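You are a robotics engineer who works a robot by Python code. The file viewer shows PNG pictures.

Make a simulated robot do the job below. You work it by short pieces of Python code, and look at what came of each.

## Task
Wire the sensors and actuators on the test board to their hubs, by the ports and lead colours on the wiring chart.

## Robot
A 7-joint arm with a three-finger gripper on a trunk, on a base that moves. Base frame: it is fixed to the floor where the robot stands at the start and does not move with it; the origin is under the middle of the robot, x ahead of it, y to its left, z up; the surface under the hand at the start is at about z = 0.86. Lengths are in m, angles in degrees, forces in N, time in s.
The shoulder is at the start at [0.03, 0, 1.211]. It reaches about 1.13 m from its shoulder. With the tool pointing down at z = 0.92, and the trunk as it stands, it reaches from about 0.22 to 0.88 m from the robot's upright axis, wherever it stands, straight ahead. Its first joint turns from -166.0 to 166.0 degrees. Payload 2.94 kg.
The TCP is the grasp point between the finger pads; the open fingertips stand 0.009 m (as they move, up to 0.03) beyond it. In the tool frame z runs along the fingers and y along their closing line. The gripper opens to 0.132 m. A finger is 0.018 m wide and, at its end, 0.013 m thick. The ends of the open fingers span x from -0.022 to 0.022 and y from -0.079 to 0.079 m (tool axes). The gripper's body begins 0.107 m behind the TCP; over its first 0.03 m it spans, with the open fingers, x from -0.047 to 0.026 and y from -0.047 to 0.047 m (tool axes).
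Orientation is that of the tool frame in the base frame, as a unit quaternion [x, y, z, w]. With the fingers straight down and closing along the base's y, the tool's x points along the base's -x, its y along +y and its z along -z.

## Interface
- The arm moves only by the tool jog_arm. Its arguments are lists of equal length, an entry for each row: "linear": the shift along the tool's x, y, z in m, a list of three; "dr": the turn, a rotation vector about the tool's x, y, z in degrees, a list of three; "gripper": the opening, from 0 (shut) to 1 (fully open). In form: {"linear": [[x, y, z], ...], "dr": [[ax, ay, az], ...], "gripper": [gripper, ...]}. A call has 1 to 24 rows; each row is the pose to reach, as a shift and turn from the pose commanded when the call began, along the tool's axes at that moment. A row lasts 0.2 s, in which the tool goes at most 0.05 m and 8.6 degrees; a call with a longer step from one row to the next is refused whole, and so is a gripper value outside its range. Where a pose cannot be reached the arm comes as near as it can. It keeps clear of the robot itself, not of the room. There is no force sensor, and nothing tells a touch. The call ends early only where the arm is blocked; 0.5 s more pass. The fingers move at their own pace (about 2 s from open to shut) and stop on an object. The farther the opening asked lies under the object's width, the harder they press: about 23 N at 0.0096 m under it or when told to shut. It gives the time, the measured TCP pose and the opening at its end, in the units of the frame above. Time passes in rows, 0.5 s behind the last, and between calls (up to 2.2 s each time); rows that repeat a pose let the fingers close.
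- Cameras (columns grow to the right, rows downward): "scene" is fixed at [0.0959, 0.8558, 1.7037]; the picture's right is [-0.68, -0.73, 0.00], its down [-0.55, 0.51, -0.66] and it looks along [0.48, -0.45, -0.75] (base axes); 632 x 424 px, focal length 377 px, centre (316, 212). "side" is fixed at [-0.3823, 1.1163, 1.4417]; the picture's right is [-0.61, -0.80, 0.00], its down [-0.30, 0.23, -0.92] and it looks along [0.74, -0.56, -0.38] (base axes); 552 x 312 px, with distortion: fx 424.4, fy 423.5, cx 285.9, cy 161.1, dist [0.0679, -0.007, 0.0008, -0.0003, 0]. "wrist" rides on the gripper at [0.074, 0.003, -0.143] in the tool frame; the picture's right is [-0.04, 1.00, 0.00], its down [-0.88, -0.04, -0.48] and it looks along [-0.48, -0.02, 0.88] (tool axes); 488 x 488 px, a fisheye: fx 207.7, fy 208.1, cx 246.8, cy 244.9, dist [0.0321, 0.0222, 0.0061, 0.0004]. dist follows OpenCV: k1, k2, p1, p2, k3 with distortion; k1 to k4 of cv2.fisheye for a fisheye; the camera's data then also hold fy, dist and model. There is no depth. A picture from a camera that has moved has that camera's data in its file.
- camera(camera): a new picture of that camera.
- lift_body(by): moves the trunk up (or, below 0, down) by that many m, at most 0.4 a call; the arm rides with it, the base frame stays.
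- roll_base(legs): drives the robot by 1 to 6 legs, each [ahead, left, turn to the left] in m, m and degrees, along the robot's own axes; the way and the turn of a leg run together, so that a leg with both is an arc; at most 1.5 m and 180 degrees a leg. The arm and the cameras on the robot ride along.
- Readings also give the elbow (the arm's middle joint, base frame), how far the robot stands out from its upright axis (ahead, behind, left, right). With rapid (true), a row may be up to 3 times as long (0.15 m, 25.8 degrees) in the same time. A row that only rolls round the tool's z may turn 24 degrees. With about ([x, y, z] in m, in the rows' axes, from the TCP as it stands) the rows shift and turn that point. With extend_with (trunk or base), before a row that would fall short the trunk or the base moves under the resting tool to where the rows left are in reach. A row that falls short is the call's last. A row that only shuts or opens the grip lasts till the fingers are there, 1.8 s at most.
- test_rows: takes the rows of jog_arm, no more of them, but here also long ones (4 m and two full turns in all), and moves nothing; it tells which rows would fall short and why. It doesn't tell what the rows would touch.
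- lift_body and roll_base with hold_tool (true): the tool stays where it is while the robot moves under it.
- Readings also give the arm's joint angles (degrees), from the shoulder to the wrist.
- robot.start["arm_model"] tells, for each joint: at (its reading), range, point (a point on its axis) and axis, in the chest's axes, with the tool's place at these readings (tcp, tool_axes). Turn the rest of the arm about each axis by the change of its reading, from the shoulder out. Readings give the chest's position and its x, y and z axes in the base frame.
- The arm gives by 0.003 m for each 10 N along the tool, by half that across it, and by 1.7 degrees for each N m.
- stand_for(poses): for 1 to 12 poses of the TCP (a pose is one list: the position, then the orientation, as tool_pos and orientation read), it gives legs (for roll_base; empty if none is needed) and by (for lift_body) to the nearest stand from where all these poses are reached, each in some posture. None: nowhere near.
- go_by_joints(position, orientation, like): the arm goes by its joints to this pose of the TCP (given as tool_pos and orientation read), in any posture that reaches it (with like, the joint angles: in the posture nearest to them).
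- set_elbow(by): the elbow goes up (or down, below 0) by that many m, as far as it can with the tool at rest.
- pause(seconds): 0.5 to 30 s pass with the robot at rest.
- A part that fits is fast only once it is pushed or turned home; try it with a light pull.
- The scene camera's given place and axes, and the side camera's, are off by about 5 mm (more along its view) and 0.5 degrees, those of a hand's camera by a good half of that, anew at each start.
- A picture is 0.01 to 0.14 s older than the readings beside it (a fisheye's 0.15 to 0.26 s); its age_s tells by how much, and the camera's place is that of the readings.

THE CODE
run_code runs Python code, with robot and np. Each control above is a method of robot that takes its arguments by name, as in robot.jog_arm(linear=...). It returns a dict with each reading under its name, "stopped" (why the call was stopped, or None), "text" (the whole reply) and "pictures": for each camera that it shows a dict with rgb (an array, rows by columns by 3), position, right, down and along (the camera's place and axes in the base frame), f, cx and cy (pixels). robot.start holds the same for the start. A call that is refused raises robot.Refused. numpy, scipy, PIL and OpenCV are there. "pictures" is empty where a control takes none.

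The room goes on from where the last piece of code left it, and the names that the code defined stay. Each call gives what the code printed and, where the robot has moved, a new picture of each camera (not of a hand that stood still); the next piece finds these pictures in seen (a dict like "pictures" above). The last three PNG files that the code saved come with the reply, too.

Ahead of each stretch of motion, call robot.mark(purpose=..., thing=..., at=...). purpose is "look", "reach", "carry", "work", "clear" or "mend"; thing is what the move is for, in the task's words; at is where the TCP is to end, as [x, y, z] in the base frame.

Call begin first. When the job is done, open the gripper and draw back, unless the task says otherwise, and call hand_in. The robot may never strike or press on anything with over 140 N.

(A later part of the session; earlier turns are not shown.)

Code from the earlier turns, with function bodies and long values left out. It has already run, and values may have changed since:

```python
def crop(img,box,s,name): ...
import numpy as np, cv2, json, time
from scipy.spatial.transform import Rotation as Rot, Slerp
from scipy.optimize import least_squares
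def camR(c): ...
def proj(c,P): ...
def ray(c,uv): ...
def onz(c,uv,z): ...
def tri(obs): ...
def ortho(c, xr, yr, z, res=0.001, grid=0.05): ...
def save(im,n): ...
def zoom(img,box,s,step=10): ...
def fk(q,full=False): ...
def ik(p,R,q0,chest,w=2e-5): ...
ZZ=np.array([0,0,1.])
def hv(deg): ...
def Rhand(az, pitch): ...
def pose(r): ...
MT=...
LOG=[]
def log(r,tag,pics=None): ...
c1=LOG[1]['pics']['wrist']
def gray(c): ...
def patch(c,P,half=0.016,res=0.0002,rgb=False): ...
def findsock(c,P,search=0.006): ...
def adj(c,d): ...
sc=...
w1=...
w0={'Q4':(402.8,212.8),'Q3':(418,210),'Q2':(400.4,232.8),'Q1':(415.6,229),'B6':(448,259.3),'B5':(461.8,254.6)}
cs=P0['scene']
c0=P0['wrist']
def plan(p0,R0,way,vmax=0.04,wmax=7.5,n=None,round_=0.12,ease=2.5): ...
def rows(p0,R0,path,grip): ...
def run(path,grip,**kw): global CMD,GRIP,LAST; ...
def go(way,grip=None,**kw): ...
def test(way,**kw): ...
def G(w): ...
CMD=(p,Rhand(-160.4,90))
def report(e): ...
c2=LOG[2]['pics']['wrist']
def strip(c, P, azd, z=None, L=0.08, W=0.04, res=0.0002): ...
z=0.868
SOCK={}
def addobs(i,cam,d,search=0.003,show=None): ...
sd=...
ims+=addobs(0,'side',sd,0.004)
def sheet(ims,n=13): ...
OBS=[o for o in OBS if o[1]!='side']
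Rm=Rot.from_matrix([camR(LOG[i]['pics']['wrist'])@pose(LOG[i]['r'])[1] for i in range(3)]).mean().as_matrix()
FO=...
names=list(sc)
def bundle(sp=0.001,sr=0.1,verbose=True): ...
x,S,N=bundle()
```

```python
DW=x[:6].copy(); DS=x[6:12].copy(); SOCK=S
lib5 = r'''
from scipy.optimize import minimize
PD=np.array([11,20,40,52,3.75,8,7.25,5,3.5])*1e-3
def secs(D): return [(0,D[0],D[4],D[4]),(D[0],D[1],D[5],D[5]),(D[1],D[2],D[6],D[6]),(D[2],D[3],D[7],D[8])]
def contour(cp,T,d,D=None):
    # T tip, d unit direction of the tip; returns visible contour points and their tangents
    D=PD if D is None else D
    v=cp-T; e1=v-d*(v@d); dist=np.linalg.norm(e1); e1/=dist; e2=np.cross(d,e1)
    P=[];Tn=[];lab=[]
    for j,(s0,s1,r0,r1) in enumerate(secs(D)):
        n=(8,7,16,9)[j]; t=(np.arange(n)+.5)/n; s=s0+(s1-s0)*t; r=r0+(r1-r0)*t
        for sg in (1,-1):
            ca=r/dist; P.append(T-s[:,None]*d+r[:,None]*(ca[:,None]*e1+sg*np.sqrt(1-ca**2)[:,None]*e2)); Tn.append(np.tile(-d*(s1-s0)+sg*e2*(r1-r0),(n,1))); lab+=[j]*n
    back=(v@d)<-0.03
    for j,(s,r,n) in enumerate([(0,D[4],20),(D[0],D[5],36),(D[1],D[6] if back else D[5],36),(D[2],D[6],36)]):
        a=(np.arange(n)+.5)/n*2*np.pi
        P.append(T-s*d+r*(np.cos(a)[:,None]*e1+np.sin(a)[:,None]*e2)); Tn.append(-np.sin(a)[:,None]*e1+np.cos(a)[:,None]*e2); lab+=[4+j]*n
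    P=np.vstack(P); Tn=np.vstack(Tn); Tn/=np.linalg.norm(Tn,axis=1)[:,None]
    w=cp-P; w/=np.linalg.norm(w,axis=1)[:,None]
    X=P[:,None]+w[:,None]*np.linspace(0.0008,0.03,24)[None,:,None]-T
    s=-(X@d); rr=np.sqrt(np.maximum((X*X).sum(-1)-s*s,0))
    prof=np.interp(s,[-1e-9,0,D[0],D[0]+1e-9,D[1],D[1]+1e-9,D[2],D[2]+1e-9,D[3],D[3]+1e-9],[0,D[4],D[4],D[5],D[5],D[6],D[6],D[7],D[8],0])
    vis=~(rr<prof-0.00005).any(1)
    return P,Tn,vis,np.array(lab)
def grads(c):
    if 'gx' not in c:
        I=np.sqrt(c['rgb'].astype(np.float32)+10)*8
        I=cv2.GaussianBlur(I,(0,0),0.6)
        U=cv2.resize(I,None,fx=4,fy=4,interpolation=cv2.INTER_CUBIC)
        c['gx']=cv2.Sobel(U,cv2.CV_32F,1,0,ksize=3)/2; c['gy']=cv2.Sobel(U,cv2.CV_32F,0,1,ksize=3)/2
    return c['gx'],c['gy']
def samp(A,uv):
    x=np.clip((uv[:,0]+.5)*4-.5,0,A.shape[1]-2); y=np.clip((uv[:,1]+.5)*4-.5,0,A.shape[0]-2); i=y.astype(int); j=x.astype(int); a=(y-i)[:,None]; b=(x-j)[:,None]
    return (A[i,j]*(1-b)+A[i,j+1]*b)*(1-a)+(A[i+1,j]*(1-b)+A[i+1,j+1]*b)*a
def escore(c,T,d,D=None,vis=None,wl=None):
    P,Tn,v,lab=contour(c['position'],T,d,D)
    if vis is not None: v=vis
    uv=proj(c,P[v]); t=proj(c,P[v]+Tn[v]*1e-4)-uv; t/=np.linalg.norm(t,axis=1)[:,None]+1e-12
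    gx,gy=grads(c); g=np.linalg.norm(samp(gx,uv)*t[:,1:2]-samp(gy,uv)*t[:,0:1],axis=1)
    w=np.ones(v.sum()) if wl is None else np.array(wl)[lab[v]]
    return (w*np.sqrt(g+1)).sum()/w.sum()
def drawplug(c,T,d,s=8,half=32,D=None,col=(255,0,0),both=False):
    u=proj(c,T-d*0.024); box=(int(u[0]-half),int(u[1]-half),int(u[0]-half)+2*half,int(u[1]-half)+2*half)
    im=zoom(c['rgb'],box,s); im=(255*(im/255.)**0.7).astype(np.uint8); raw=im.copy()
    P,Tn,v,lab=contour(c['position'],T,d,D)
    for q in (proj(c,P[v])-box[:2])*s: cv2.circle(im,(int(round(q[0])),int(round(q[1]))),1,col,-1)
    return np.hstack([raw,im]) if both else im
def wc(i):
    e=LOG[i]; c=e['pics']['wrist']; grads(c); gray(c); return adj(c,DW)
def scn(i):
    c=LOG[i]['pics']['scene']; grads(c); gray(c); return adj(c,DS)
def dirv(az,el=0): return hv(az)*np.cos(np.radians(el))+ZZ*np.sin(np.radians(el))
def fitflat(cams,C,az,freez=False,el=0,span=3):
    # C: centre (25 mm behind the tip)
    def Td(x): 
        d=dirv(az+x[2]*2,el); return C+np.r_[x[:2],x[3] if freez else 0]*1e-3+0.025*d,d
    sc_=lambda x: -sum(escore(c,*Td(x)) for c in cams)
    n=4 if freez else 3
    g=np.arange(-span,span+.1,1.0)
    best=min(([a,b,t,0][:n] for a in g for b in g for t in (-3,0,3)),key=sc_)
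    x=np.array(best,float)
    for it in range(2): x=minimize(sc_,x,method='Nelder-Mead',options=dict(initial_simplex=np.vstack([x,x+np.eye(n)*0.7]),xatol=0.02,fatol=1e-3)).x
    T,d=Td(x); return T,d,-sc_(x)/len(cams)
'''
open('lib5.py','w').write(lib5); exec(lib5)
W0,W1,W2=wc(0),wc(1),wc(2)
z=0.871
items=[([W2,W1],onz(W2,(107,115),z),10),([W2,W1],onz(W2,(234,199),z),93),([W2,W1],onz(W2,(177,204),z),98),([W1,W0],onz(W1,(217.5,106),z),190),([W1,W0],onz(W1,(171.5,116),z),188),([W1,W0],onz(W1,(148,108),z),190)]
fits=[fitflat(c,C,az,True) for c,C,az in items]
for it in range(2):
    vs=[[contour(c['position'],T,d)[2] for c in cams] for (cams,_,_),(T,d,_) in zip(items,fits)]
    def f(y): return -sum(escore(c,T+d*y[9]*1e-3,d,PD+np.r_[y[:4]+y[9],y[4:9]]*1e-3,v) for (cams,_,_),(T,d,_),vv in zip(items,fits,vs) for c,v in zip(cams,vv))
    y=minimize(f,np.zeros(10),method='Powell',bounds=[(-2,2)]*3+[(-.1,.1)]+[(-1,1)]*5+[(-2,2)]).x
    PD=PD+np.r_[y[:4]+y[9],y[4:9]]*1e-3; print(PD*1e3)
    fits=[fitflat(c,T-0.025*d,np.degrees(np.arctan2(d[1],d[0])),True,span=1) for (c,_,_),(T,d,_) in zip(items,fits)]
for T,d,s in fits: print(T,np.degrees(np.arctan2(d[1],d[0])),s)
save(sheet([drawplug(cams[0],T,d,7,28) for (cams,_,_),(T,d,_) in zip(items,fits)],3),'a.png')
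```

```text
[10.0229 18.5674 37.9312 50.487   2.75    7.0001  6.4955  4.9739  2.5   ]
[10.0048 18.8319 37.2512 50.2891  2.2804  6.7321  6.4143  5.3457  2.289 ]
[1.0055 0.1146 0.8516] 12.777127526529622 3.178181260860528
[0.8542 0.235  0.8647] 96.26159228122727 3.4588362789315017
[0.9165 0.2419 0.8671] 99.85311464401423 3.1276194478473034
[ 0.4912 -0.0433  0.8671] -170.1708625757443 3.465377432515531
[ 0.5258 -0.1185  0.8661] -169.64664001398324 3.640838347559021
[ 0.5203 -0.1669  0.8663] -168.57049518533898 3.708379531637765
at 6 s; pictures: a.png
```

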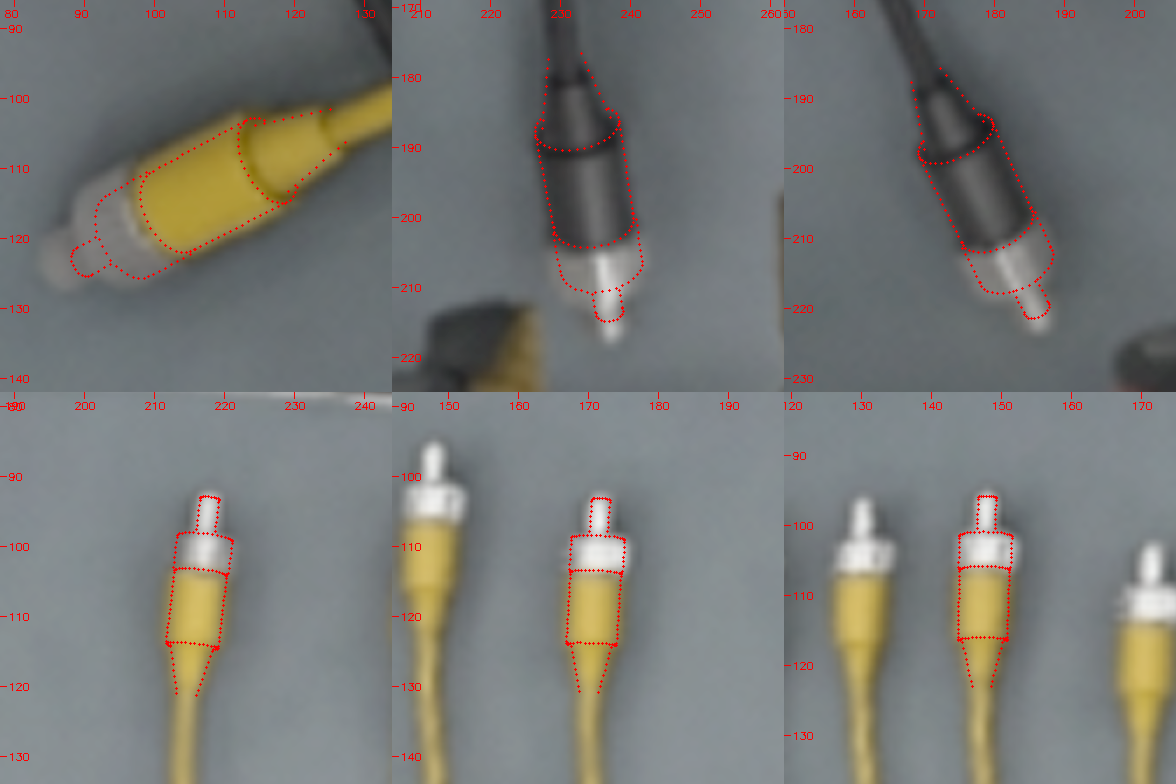

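```python
lib6 = r'''
PD=np.array([11,20,40,52,3.6,8,7.25,5,3.5])*1e-3
def cast(o,rays,T,d,D,cable=0.012):
    v=o-T; s0=-(v@d); vp=v+s0*d
    sd=-(rays@d); rp=rays+sd[:,None]*d
    e1=vp/np.linalg.norm(vp); e2=np.cross(d,e1); q=np.linalg.norm(vp); r1=rp@e1; r2=rp@e2
    tb=np.full(len(rays),np.inf); lab=np.full(len(rays),-1); ang=np.zeros(len(rays))
    SS=secs(D)+[(D[3],D[3]+cable,0.0025,0.0025)]
    for j,(a,b,ra,rb) in enumerate(SS):
        k=(rb-ra)/(b-a); c0=ra+k*(s0-a); c1=k*sd
        A=r1*r1+r2*r2-c1*c1; B=q*r1-c0*c1; C=q*q-c0*c0; disc=B*B-A*C
        t=(-B-np.sqrt(np.maximum(disc,0)))/A; s=s0+t*sd
        ok=(disc>0)&(s>=a)&(s<=b)&(t<tb)&(t>0)
        tb[ok]=t[ok]; lab[ok]=j; ang[ok]=(t*r2)[ok]/(ra+k*(s[ok]-a))
        sc_,rc=(b,rb) if s0>b else (a,ra)
        t=(sc_-s0)/np.where(np.abs(sd)<1e-9,1e-9,sd); ok=((q+t*r1)**2+(t*r2)**2<rc*rc)&(t<tb)&(t>0)
        tb[ok]=t[ok]; lab[ok]=5+j
    return lab,ang
class View:
    def __init__(s,c,T,d,margin=5,mask=None,ss=3,sig=0.62,smax=0.052):
        s.c=c; s.ss=ss; s.sig=sig
        P,_,_,_=contour(c['position'],T,d); P=P[-(P-T)@d<=smax+1e-6]; uv=proj(c,P)
        x0,y0=np.maximum(np.floor(uv.min(0)-margin-2),0).astype(int); x1,y1=np.minimum(np.ceil(uv.max(0)+margin+3),c['rgb'].shape[1::-1]).astype(int)
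        s.box=(x0,y0,x1,y1); s.h,s.w=y1-y0,x1-x0
        U,V=np.meshgrid(x0+(np.arange(s.w*ss)+.5)/ss-.5,y0+(np.arange(s.h*ss)+.5)/ss-.5)
        rs=np.random.RandomState(0); U=U+rs.uniform(-.5,.5,U.shape)/ss; V=V+rs.uniform(-.5,.5,U.shape)/ss
        s.rays=ray(c,np.stack([U,V],-1)).reshape(-1,3)
        m=np.zeros((s.h,s.w),np.uint8); cv2.fillConvexPoly(m,cv2.convexHull(np.round(uv-[x0,y0]).astype(np.int32)),1)
        m=cv2.dilate(m,cv2.getStructuringElement(cv2.MORPH_ELLIPSE,(2*margin+1,)*2))>0
        if mask is not None: m&=mask[y0:y1,x0:x1]
        s.m=m; s.I=c['rgb'][y0:y1,x0:x1].astype(np.float32); s.Y=s.I[m]
        y,x=np.mgrid[-1:1:s.h*1j,-1:1:s.w*1j]; s.poly=[np.ones_like(x),x,y,x*y,x*x,y*y]; s.W=np.ones(m.sum())
    def basis(s,T,d,D):
        lab,ang=cast(s.c['position'],s.rays,T,d,D); H,W=s.h*s.ss,s.w*s.ss
        def dn(a,sig=s.sig): return cv2.GaussianBlur(a.astype(np.float32).reshape(s.h,s.ss,s.w,s.ss).mean((1,3)),(0,0),sig)
        B=[]; fg=dn(lab>=0); bg=1-fg
        B+=[bg*p for p in s.poly]+[bg*cv2.GaussianBlur(fg,(0,0),3.0)]
        met=(lab==0)|(lab==1); pl=(lab==2)|(lab==3)|(lab==4)
        for k in np.linspace(-.75,.75,7): B.append(dn(met*np.clip(1-np.abs(np.clip(ang,-.75,.75)-k)/.25,0,1)))
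        B+=[dn(pl),dn(pl*ang),dn(pl*ang*ang),dn(pl*np.exp(-(ang/.3)**2)),dn((lab==3)|(lab==4)),dn(lab==5),dn(lab==6),dn((lab==7)|(lab==8))]
        return np.stack(B,-1)
    def res(s,T,d,D,img=False):
        B=s.basis(T,d,D); A=B[s.m].astype(float)*s.W[:,None]; Y=s.Y*s.W[:,None]
        co=np.linalg.solve(A.T@A+1e-3*np.eye(A.shape[1]),A.T@Y)
        if img: return B@co
        return (A@co-Y).ravel()
    def reweight(s,T,d,D,k=8):
        e=np.linalg.norm(s.res(T,d,D,True)[s.m]-s.Y,axis=1)/1.7; s.W=1/np.sqrt(1+(e/k)**2)
def gn(f,x,h,it=8,lam=1e-3):
    x=np.array(x,float); r=f(x)
    for _ in range(it):
        J=np.stack([(f(x+np.eye(len(x))[i]*h[i])-f(x-np.eye(len(x))[i]*h[i]))/(2*h[i]) for i in range(len(x))],1)
        Hh=J.T@J; st=-np.linalg.solve(Hh+lam*np.diag(np.diag(Hh))+1e-9*np.eye(len(x)),J.T@r); ok=False
        best=None
        for a in (2,1,.5,.2):
            r2=f(x+a*st)
            if r2@r2<r@r and (best is None or r2@r2<best[1]@best[1]): best=(a,r2)
        if best is None: break
        x=x+best[0]*st; r=best[1]
        if np.abs(best[0]*st/np.array(h)).max()<0.1: break
    return x,r,Hh
def azof(d): return float(np.degrees(np.arctan2(d[1],d[0])))
def fitplug(cams,C,az,freez=False,el=0,freeel=False,rounds=2,**kw):
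    C=np.array(C,float)
    for k in range(rounds):
        Vs=[View(c,C+0.025*dirv(az,el),dirv(az,el),**kw) for c in cams]
        def Td(x):
            d=dirv(az+x[2],el+(x[4] if freeel else 0)); return C+np.r_[x[:2],x[3] if freez else 0]*1e-3+0.025*d,d
        n=5 if freeel else 4 if freez else 3
        if k:
            for v in Vs: v.reweight(*Td(np.zeros(5)),PD)
        x,r,H=gn(lambda x:np.concatenate([v.res(*Td(x),PD) for v in Vs]),np.zeros(n),[.4,.4,1.2,.4,1.5][:n])
        T,d=Td(x); C=T-0.025*d; az=azof(d); el=float(np.degrees(np.arcsin(d[2])))
    return T,d,float(np.sqrt(np.mean(r**2)))
'''
open('lib6.py','w').write(lib6); exec(lib6)
t0=time.time()
z=0.867
items=[([W2,W1],onz(W2,(107,115),z),10),([W2,W1],onz(W2,(234,198),z),93),([W2,W1],onz(W2,(177,204),z),98),([W1,W0],onz(W1,(217.5,106),z),190),([W1,W0],onz(W1,(171.5,116),z),188),([W1,W0],onz(W1,(148,108),z),190)]
# sizes from single near views at a fixed height
fits=[fitplug(c[:1],C,az) for c,C,az in items]
for it in range(3):
    Vs=[View(c[0],T,d) for (c,_,_),(T,d,_) in zip(items,fits)]
    def f(y): return np.concatenate([v.res(T+d*y[9]*1e-3,d,PD+np.r_[y[:4]+y[9],y[4:9]]*1e-3) for v,(T,d,_) in zip(Vs,fits)])
    y,r,H=gn(f,np.zeros(10),[.3]*10,4)
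    PD=PD+np.r_[y[:4]+y[9],y[4:9]]*1e-3; print(PD*1e3,np.sqrt(np.mean(r**2)))
    fits=[fitplug(c[:1],T+d*y[9]*1e-3-0.025*d,azof(d),rounds=1) for (c,_,_),(T,d,_) in zip(items,fits)]
f2=[fitplug(c,T-0.025*d,azof(d),True) for (c,_,_),(T,d,_) in zip(items,fits)]
for (T,d,s),(T2,d2,s2) in zip(fits,f2): print(T,round(azof(d),1),round(s,1),'| 2 views',T2,round(azof(d2),1),round(s2,1))
save(sheet([drawplug(cams[0],T,d,7,28) for (cams,_,_),(T,d,_) in zip(items,fits)],3),'a.png'); print(time.time()-t0)
```

```text
[11.4304 20.3515 39.9806 51.6078  3.2089  7.9688  7.0723  5.6678  2.6304] 5.893379732731463
[11.4304 20.3515 39.9806 51.6078  3.2089  7.9688  7.0723  5.6678  2.6304] 5.822866507607256
[11.4304 20.3515 39.9806 51.6078  3.2089  7.9688  7.0723  5.6678  2.6304] 5.822866507607256
[0.9975 0.1112 0.867 ] 10.8 5.3 | 2 views [0.998  0.1113 0.8664] 10.7 3.4
[0.8542 0.2357 0.867 ] 95.5 6.1 | 2 views [0.8543 0.2371 0.8649] 95.3 3.7
[0.9163 0.2436 0.867 ] 99.5 4.9 | 2 views [0.9163 0.2436 0.867 ] 99.5 3.6
[ 0.4902 -0.044   0.867 ] -169.9 5.5 | 2 views [ 0.4902 -0.0441  0.8671] -169.8 3.6
[ 0.5255 -0.1193  0.867 ] -168.0 6.2 | 2 views [ 0.5256 -0.1193  0.8663] -168.4 3.6
[ 0.5196 -0.1674  0.867 ] -168.1 7.3 | 2 views [ 0.5193 -0.1674  0.8661] -168.6 3.7
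8.153164863586426
at 6 s; pictures: a.png
```

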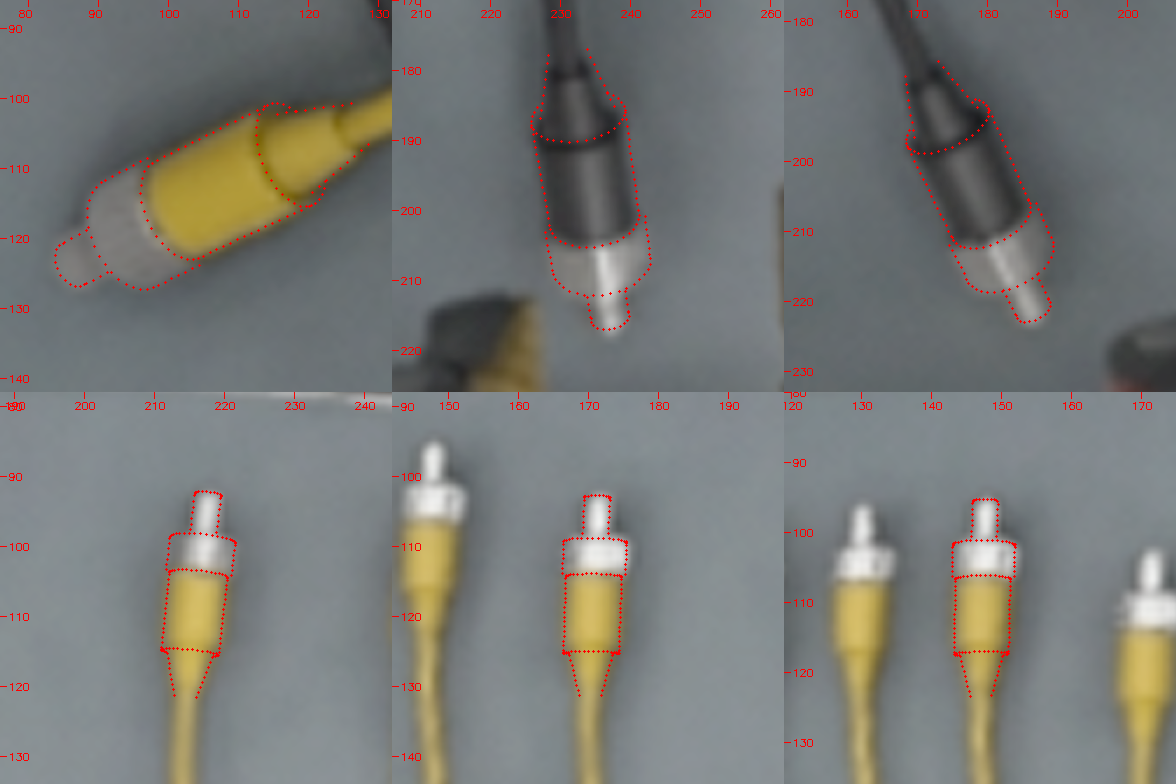

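```python
lib7 = r'''
ZT=0.030
def handof(i):
    c=LOG[i]['pics']['wrist']; R=camR(c).T@camR(MT); return c['position']-R@MT['position'],R
def sync(i=-1):
    global CMD
    p,R=handof(i); CMD=(p,CMD[1])
def grasp_pose(T,d,a=20,s=0.036,press=0.0005):
    R=Rhand(azof(d)+180,90+a); x0=0.022-(0.0075+press)/np.sin(np.radians(a)); dep=(0.0065-x0)*np.tan(np.radians(a))
    return T-s*d-R@np.array([0.0065,0,ZT-dep]),R
def look(r,tag):
    e=log(r,tag); i=len(LOG)-1; e['cmd']=CMD; p,R=pose(r); ph,Rh=handof(i)
    print('   read-cmd',((p-CMD[0])*1000).round(1),'cam-cmd',((ph-CMD[0])*1000).round(1),'rot',np.degrees(Rot.from_matrix(CMD[1].T@Rh).as_rotvec()).round(2))
    return i
def toolcam(i):
    c=LOG[i]['pics']['wrist']; m=adj(MT,DW); m['rgb']=c['rgb']; return m
'''
open('lib7.py','w').write(lib7); exec(lib7)
ZP=0.866
T,d,s=fitplug([W2],np.r_[fits[1][0][:2],ZP]-0.025*fits[1][1],95.4); print(T,azof(d),s)
sync(2)
pg,Rg=grasp_pose(T,d); print(pg,CMD[0])
robot.mark(purpose='reach',thing='black lead, left plug',at=pg.tolist())
r=go([(pg+[0,0,0.018],Rg),(pg,Rg)],vmax=0.012)
i=look(r,'at K1a')
W=wc(i)
save(drawplug(W,T,d,8,40,both=True),'a.png')
```

```text
[0.8542 0.2367 0.866 ] 95.51122345215136 3.6333104657390125
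[0.858  0.1977 0.8937] [0.8463 0.1903 0.944 ]
#3 at K1a t=7.5 [0.8576 0.1975 0.8951] w 0.0302 J [13.8, 45.7, 24.1, 63.6, 27.0, 49.6, -107.8] stop None
   read-cmd [-0.4 -0.2  1.4] cam-cmd [0.1 0.8 2. ] rot [-0.11 -0.31  0.21]
at 8 s; pictures: scene, wrist, side, a.png
```

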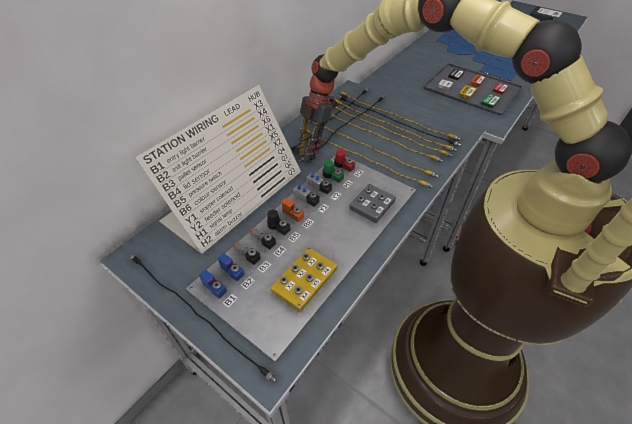

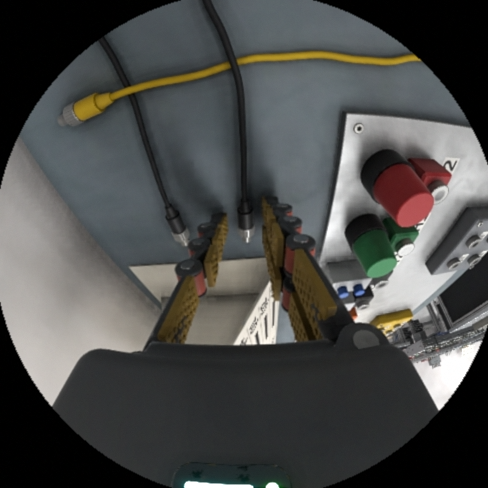

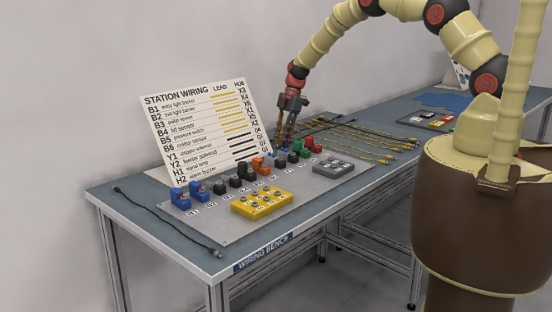

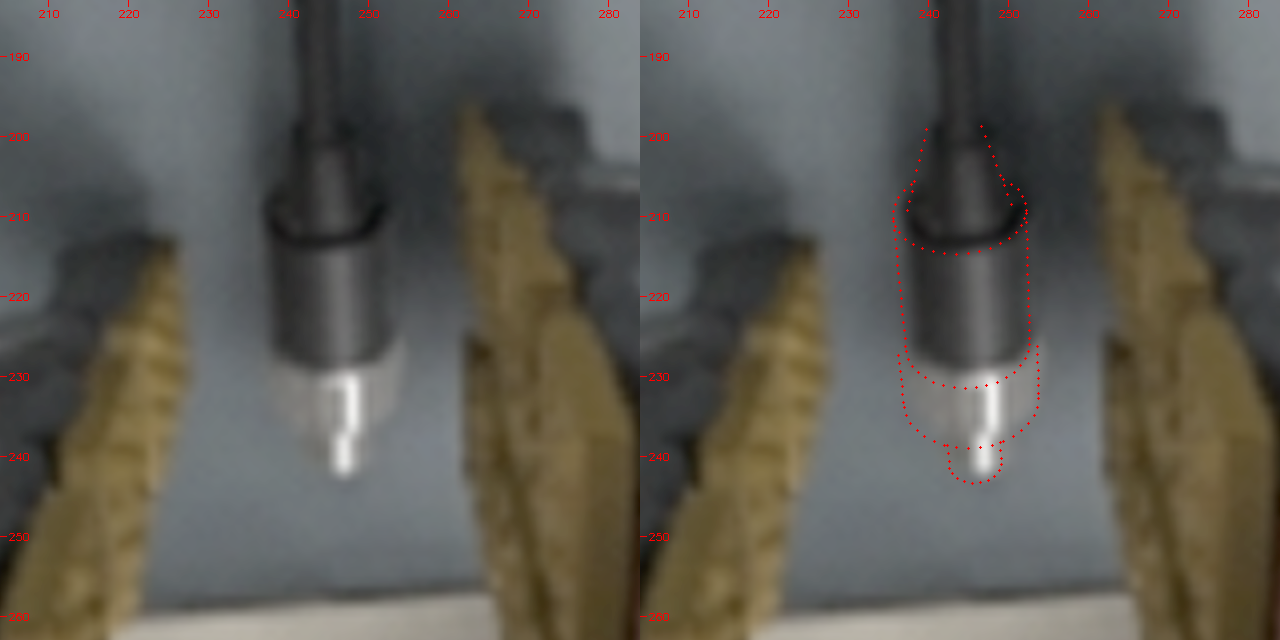

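```python
T3,d3,s3=fitplug([W],T-0.025*d,azof(d)); print(T3,azof(d3),s3)
print(fitplug([W,W2,W1],T-0.025*d,azof(d),True))
p,R=handof(3); print('tip in tool',R.T@(T3-p),R.T@d3)
r=run([(CMD[0],CMD[1])],0.0)
i=look(r,'K1a closed')
save(drawplug(toolcam(i),R.T@(T3-p),R.T@d3,8,40,both=True),'a.png')
```

```text
[0.8541 0.2345 0.866 ] 94.41898468774285 4.279339212777672
(array([0.8541, 0.2361, 0.865 ]), array([-0.084 ,  0.9965,  0.    ]), 4.131137087544754)
tip in tool [-0.0237  0.0005  0.0404] [-0.9377 -0.0163  0.347 ]
#4 K1a closed t=8.7 [0.8572 0.1973 0.8949] w 0.0128 J [13.8, 45.7, 24.2, 63.6, 27.1, 49.6, -107.8] stop None
   read-cmd [-0.8 -0.4  1.2] cam-cmd [-0.6  2.1  0.1] rot [-0.22 -0.23  0.29]
at 9 s; pictures: scene, wrist, side, a.png
```

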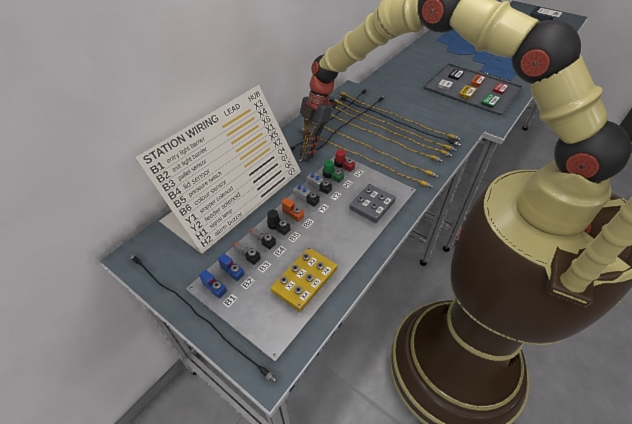

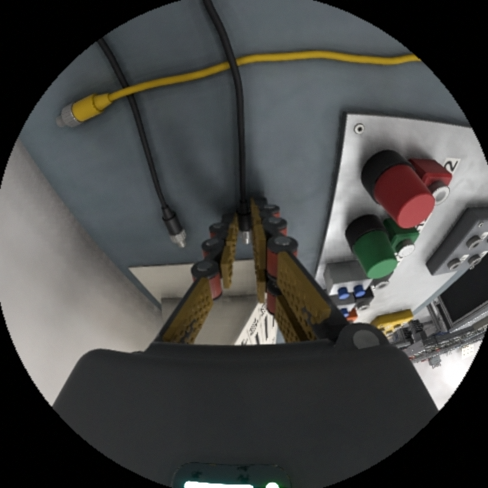

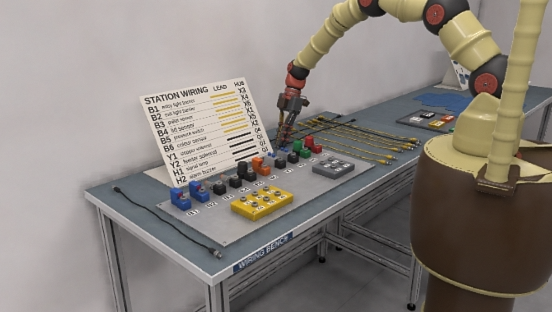

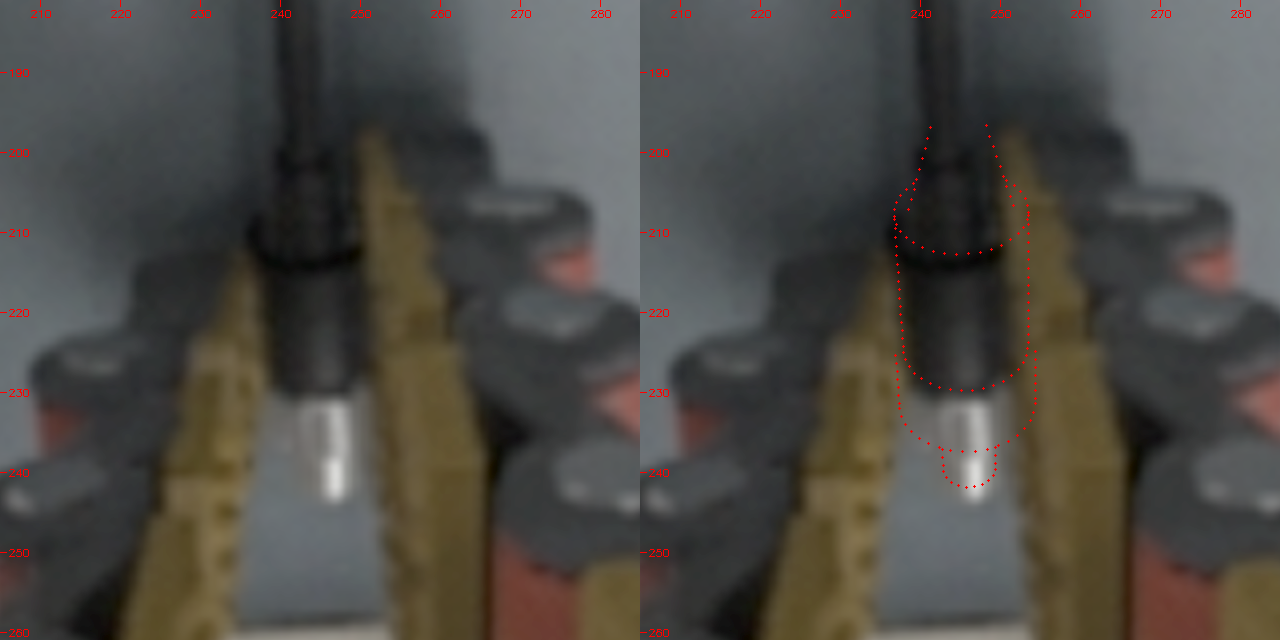

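```python
p0=CMD[0].copy()
way=[(p0+[0,-0.003,0.05],-84.5,110),([0.85,0.08,1.14],-75,80),([0.82,-0.10,1.33],-55,45),([0.74,-0.04,1.42],-40,28)]
print(test(way,vmax=0.035), len(plan(*CMD,way,vmax=0.035)))
robot.mark(purpose='carry',thing='black lead to H1',at=[0.74,-0.04,1.42])
r=go(way,0.0,vmax=0.035,n=24,ease=4)
i=look(r,'K1 lifted')
save(drawplug(toolcam(i),R.T@(T3-p),R.T@d3,8,40,both=True),'a.png')
```

```text
every row is in reach 22
#5 K1 lifted t=16.9 [ 0.7401 -0.0391  1.4212] w 0.0128 J [8.7, -16.1, 23.2, 101.8, -68.7, 47.1, -89.5] stop None
   read-cmd [0.1 0.9 1.2] cam-cmd [ 0.3  0.4 -0.5] rot [ 0.   -0.34  0.19]
at 17 s; pictures: scene, wrist, side, a.png
```

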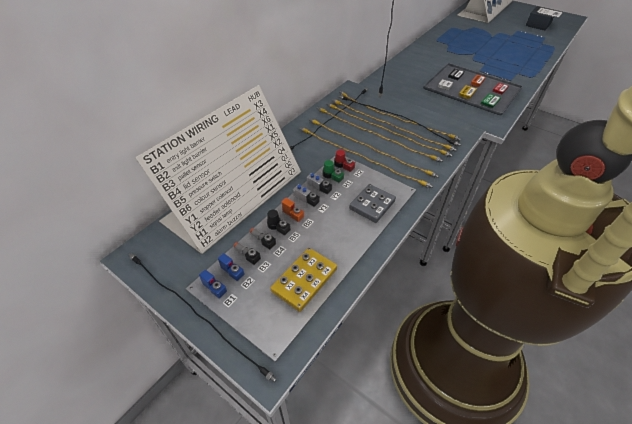

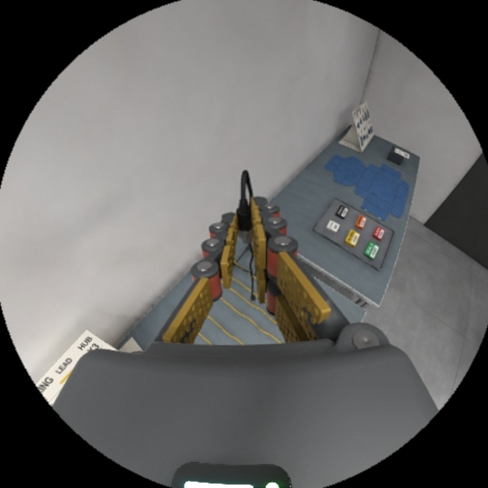

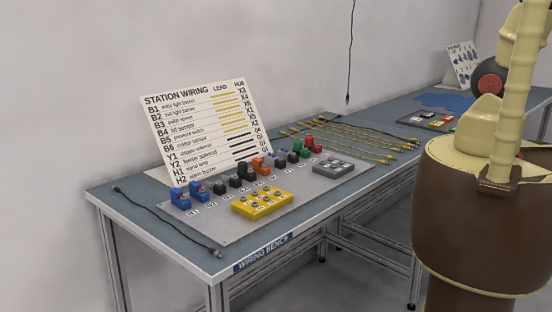

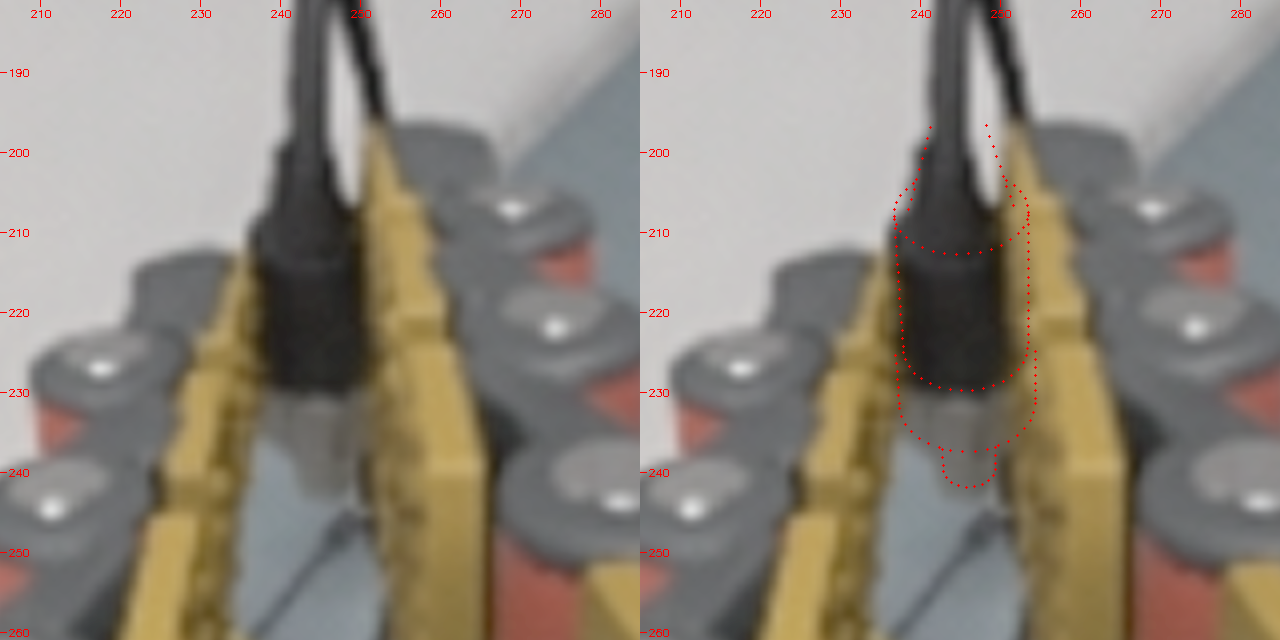

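```python
def sid(i): return LOG[i]['pics']['side']
save(np.hstack([ortho(scn(0),(0.42,1.1),(-0.4,0.3),0.862),ortho(scn(5),(0.42,1.1),(-0.4,0.3),0.862)]),'a.png')
save(np.hstack([zoom(scn(5)['rgb'],(360,50,410,110),8),zoom(sid(5)['rgb'],(325,60,375,120),8),zoom(wc(5)['rgb'],(225,255,275,315),8)]),'b.png')
```

```text
at 17 s; pictures: a.png, b.png
```

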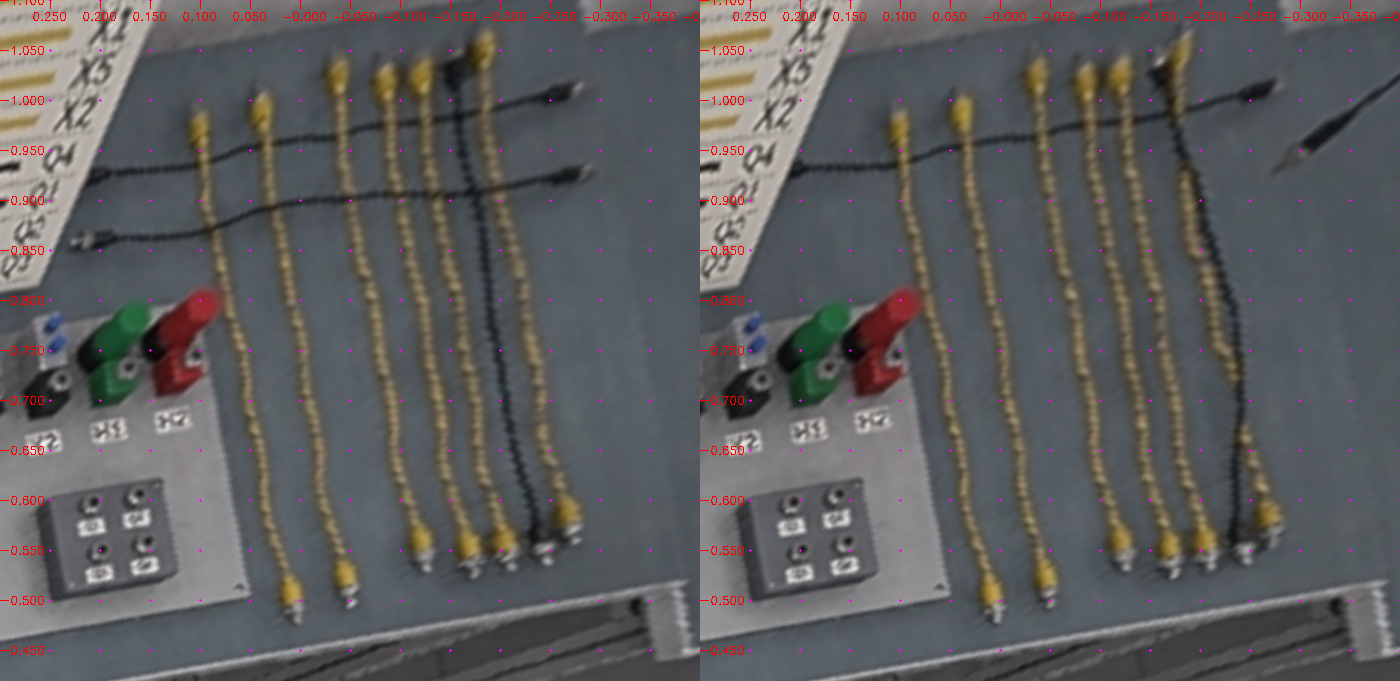

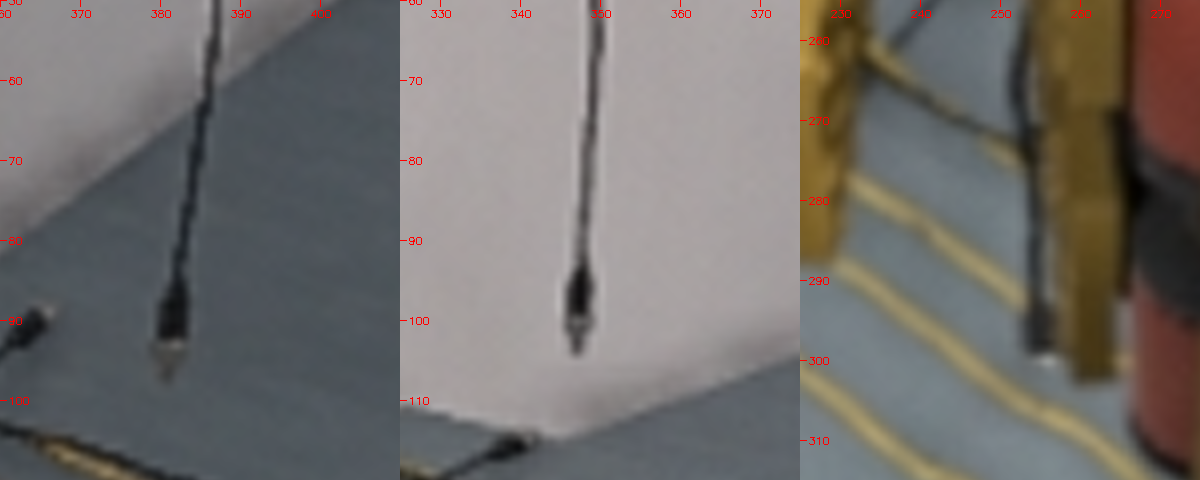

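```python
print(tri([(scn(5),np.array([380.7,97.5])),(wc(5),np.array([255.5,301.5]))]))
print(tri([(scn(5),np.array([380.7,97.5])),(sid(5),np.array([347,104.5])),(wc(5),np.array([255.5,301.5]))]))
print(CMD[0])
# refine in-hand plug model from pictures 4,5
def slotmask(w=0.0128):
    m=adj(MT,DW); M=np.ones((488,488),np.uint8)
    for sg,xr in ((-1,(-.009,.009)),(1,(-.022,.022))):
        P=np.array([[x,sg*y,z] for x in xr for y in (w/2-0.0008,w/2+0.014) for z in (ZT+0.0005,-0.04)])
        cv2.fillConvexPoly(M,cv2.convexHull(np.round(proj(m,P)*8).astype(np.int32)),0,shift=3)
    return M>0
SM=slotmask()
im=zoom(LOG[5]['pics']['wrist']['rgb']*(0.5+0.5*SM[...,None]).astype(np.float32),(205,183,285,263),8).astype(np.uint8); save(im,'a.png')
```

```text
(array([ 0.7981, -0.1006,  0.9915]), [array([0.81, 0.16]), array([-0.99, -0.26])])
(array([ 0.7969, -0.0967,  0.9982]), [array([ 0.56, -1.02]), array([0.76, 0.76]), array([-1.79,  0.22])])
[ 0.74 -0.04  1.42]
at 17 s; pictures: a.png
```

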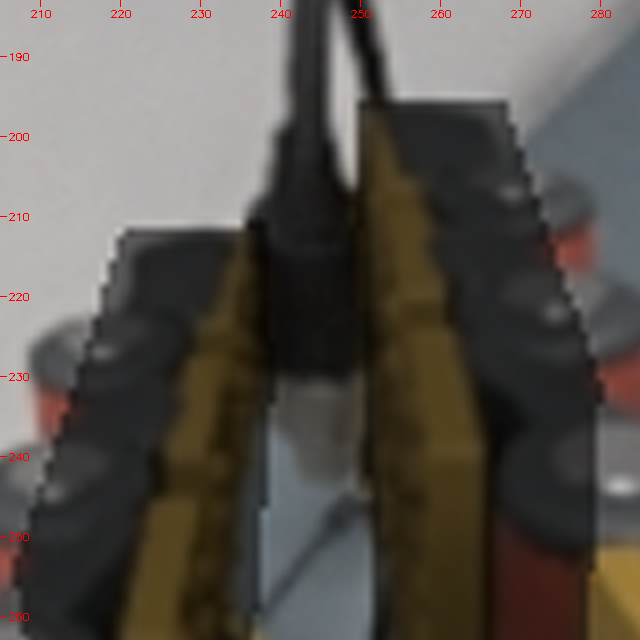

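```python
W3=wc(3); W4=wc(4)
items=[(W2,fits[0]),(W2,fits[1]),(W2,fits[2]),(W3,fits[0]),(W3,fits[1]),(W4,fits[2]),(W1,fits[3]),(W1,fits[4])]
ff=[fitplug([c],np.r_[T[:2],ZP]-0.025*d,azof(d)) for c,(T,d,_) in items]
for it in range(3):
    Vs=[View(c,T,d,margin=4) for (c,_),(T,d,_) in zip(items,ff)]
    for v,(T,d,_) in zip(Vs,ff): v.reweight(T,d,PD)
    def f(y): return np.concatenate([v.res(T+d*y[9]*1e-3,d,PD+np.r_[y[:4]+y[9],y[4:9]]*1e-3) for v,(T,d,_) in zip(Vs,ff)])
    y,r_,H=gn(f,np.zeros(10),[.3]*10,4)
    PD=PD+np.r_[y[:4]+y[9],y[4:9]]*1e-3; print(PD*1e3,np.sqrt(np.mean(r_**2)))
    ff=[fitplug([c],T+d*y[9]*1e-3-0.025*d,azof(d),margin=4) for (c,_),(T,d,_) in zip(items,ff)]
lib8=r'''
def ihpose(x,a=20,noff=0.029):
    # x: along (mm), lateral (mm), yaw, pitch (deg), normal (mm)
    ar=np.radians(a); n=np.array([np.sin(ar),0,np.cos(ar)]); d0=np.array([-np.cos(ar),0,np.sin(ar)])
    Pg=n*(noff+x[4]*1e-3)+d0*(0.0035)+np.array([0,x[1]*1e-3,0])
    ap=ar+np.radians(x[3]); yw=np.radians(x[2]); d=np.array([-np.cos(ap)*np.cos(yw),np.sin(yw),np.sin(ap)*np.cos(yw)])
    return Pg+d*(0.0325+x[0]*1e-3),d
def inhand(idx,x0=(0,0,0,0,0),free=(0,1,2),**kw):
    x=np.array(x0,float); free=list(free)
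    for k in range(3):
        Vs=[View(toolcam(i),*ihpose(x,**kw),margin=4,mask=SM) for i in idx]
        if k:
            for v in Vs: v.reweight(*ihpose(x,**kw),PD)
        def f(y):
            z=x.copy(); z[free]+=y; return np.concatenate([v.res(*ihpose(z,**kw),PD) for v in Vs])
        y,r,H=gn(f,np.zeros(len(free)),np.array([.4,.4,1.2,1.5,1])[free]); x[free]+=y
    return x,float(np.sqrt(np.mean(r**2)))
'''
open('lib8.py','w').write(lib8); exec(lib8)
for idx in ([4],[5],[4,5]):
    for fr in ((0,1,2),(0,1,2,3)):
        x,s=inhand(idx,free=fr); print(idx,x,s,*ihpose(x))
x,s=inhand([4,5]); IH=ihpose(x)
save(np.hstack([drawplug(toolcam(5),*IH,10,30),drawplug(W3,*ff[4][:2],10,30)]),'a.png')
```

```text
[11.4415 20.9821 39.7599 49.8636  3.3624  7.873   6.9477  5.2808  3.3652] 3.5524598579814137
[11.4415 20.9821 39.7599 49.8636  3.3624  7.873   6.9477  5.2808  3.3652] 3.5268510679235066
[11.4415 20.9821 39.7599 49.8636  3.3624  7.873   6.9477  5.2808  3.3652] 3.532147699245243
[4] [ 1.963   0.1006 -0.6136  0.      0.    ] 3.632740659940927 [-0.0258 -0.0003  0.0402] [-0.9396 -0.0107  0.342 ]
[4] [ 1.8422  0.1019 -0.526  -0.3843  0.    ] 3.6237347595583707 [-0.0257 -0.0002  0.04  ] [-0.9419 -0.0092  0.3357]
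[5] [ 2.6283 -0.0789 -0.074   0.      0.    ] 4.264311301406004 [-0.0264 -0.0001  0.0405] [-0.9397 -0.0013  0.342 ]
[5] [ 2.8908 -0.0811 -0.0685  4.5647  0.    ] 3.93422155563346 [-0.0256 -0.0001  0.0432] [-0.9095 -0.0012  0.4157]
[4, 5] [ 2.2848 -0.0692 -0.2168  0.      0.    ] 3.9885225699256535 [-0.0261 -0.0002  0.0403] [-0.9397 -0.0038  0.342 ]
[4, 5] [ 2.4639 -0.0753 -0.2776  0.8775  0.    ] 3.9642998192328025 [-0.026  -0.0002  0.0409] [-0.9343 -0.0048  0.3564]
at 17 s; pictures: a.png
```

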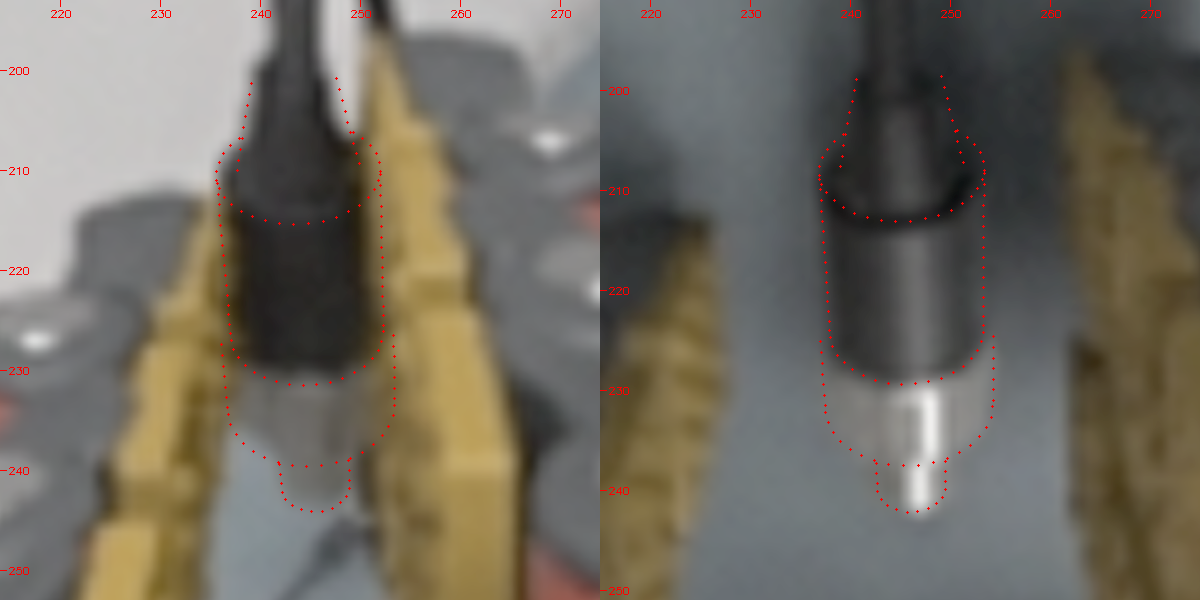

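```python
IH=ihpose([1.5,-0.1,-0.3,0,0])
def ins_pose(S,az,h,IH):
    T,d=IH; R=Rhand(az,20); v=R@d
    ax=np.cross(v,-ZZ); R=Rot.from_rotvec(ax/max(np.linalg.norm(ax),1e-9)*np.arcsin(np.linalg.norm(ax))).as_matrix()@R
    return S+[0,0,h]-R@T,R
ph,Rh=ins_pose(SOCK['H1'],-10,0.015,IH); print(ph)
w1_=[([0.425,0.41,1.37],-20,24)]
w2_=[([0.43,0.405,1.29],-18,22),([0.52,0.335,1.245],-15,21),([0.635,0.25,1.10],-12,20),(ph+[-0.005,0.003,0.06],Rh),(ph,Rh)]
print(test(w1_+w2_), len(plan(*CMD,w1_,vmax=0.04,ease=6)))
robot.mark(purpose='carry',thing='black lead to H1',at=ph.tolist())
r=go(w1_,0.0,vmax=0.04,ease=6)
if not r.get('bad'):
    i=look(r,'K1 over centre')
    r=go(w2_,0.0,vmax=0.03,n=24,ease=4)
    i=look(r,'K1a over H1')
    save(drawplug(toolcam(i),*IH,8,40,both=True),'a.png')
    save(np.hstack([LOG[i-1]['pics']['scene']['rgb'][100:350,200:500],LOG[i-1]['pics']['side']['rgb'][0:250,150:450]]),'b.png')
```

```text
[0.6741 0.2089 0.9546]
every row is in reach 20
#6 K1 over centre t=23.4 [0.4244 0.4103 1.3685] w 0.0128 J [-65.3, -8.7, 26.5, 99.4, -61.8, 91.4, -59.1] stop None
   read-cmd [-0.6  0.3 -1.5] cam-cmd [-0.7  1.4 -0.7] rot [-0.2  -0.25 -0.06]
#7 K1a over H1 t=29.2 [0.6726 0.2076 0.9535] w 0.0128 J [-19.4, 8.0, 66.0, 99.5, -128.9, 65.6, -5.8] stop None
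   read-cmd [-1.5 -1.3 -1.1] cam-cmd [-2.3  0.8 -1. ] rot [ 0.05 -0.3  -0.16]
at 29 s; pictures: scene, wrist, side, a.png, b.png
```

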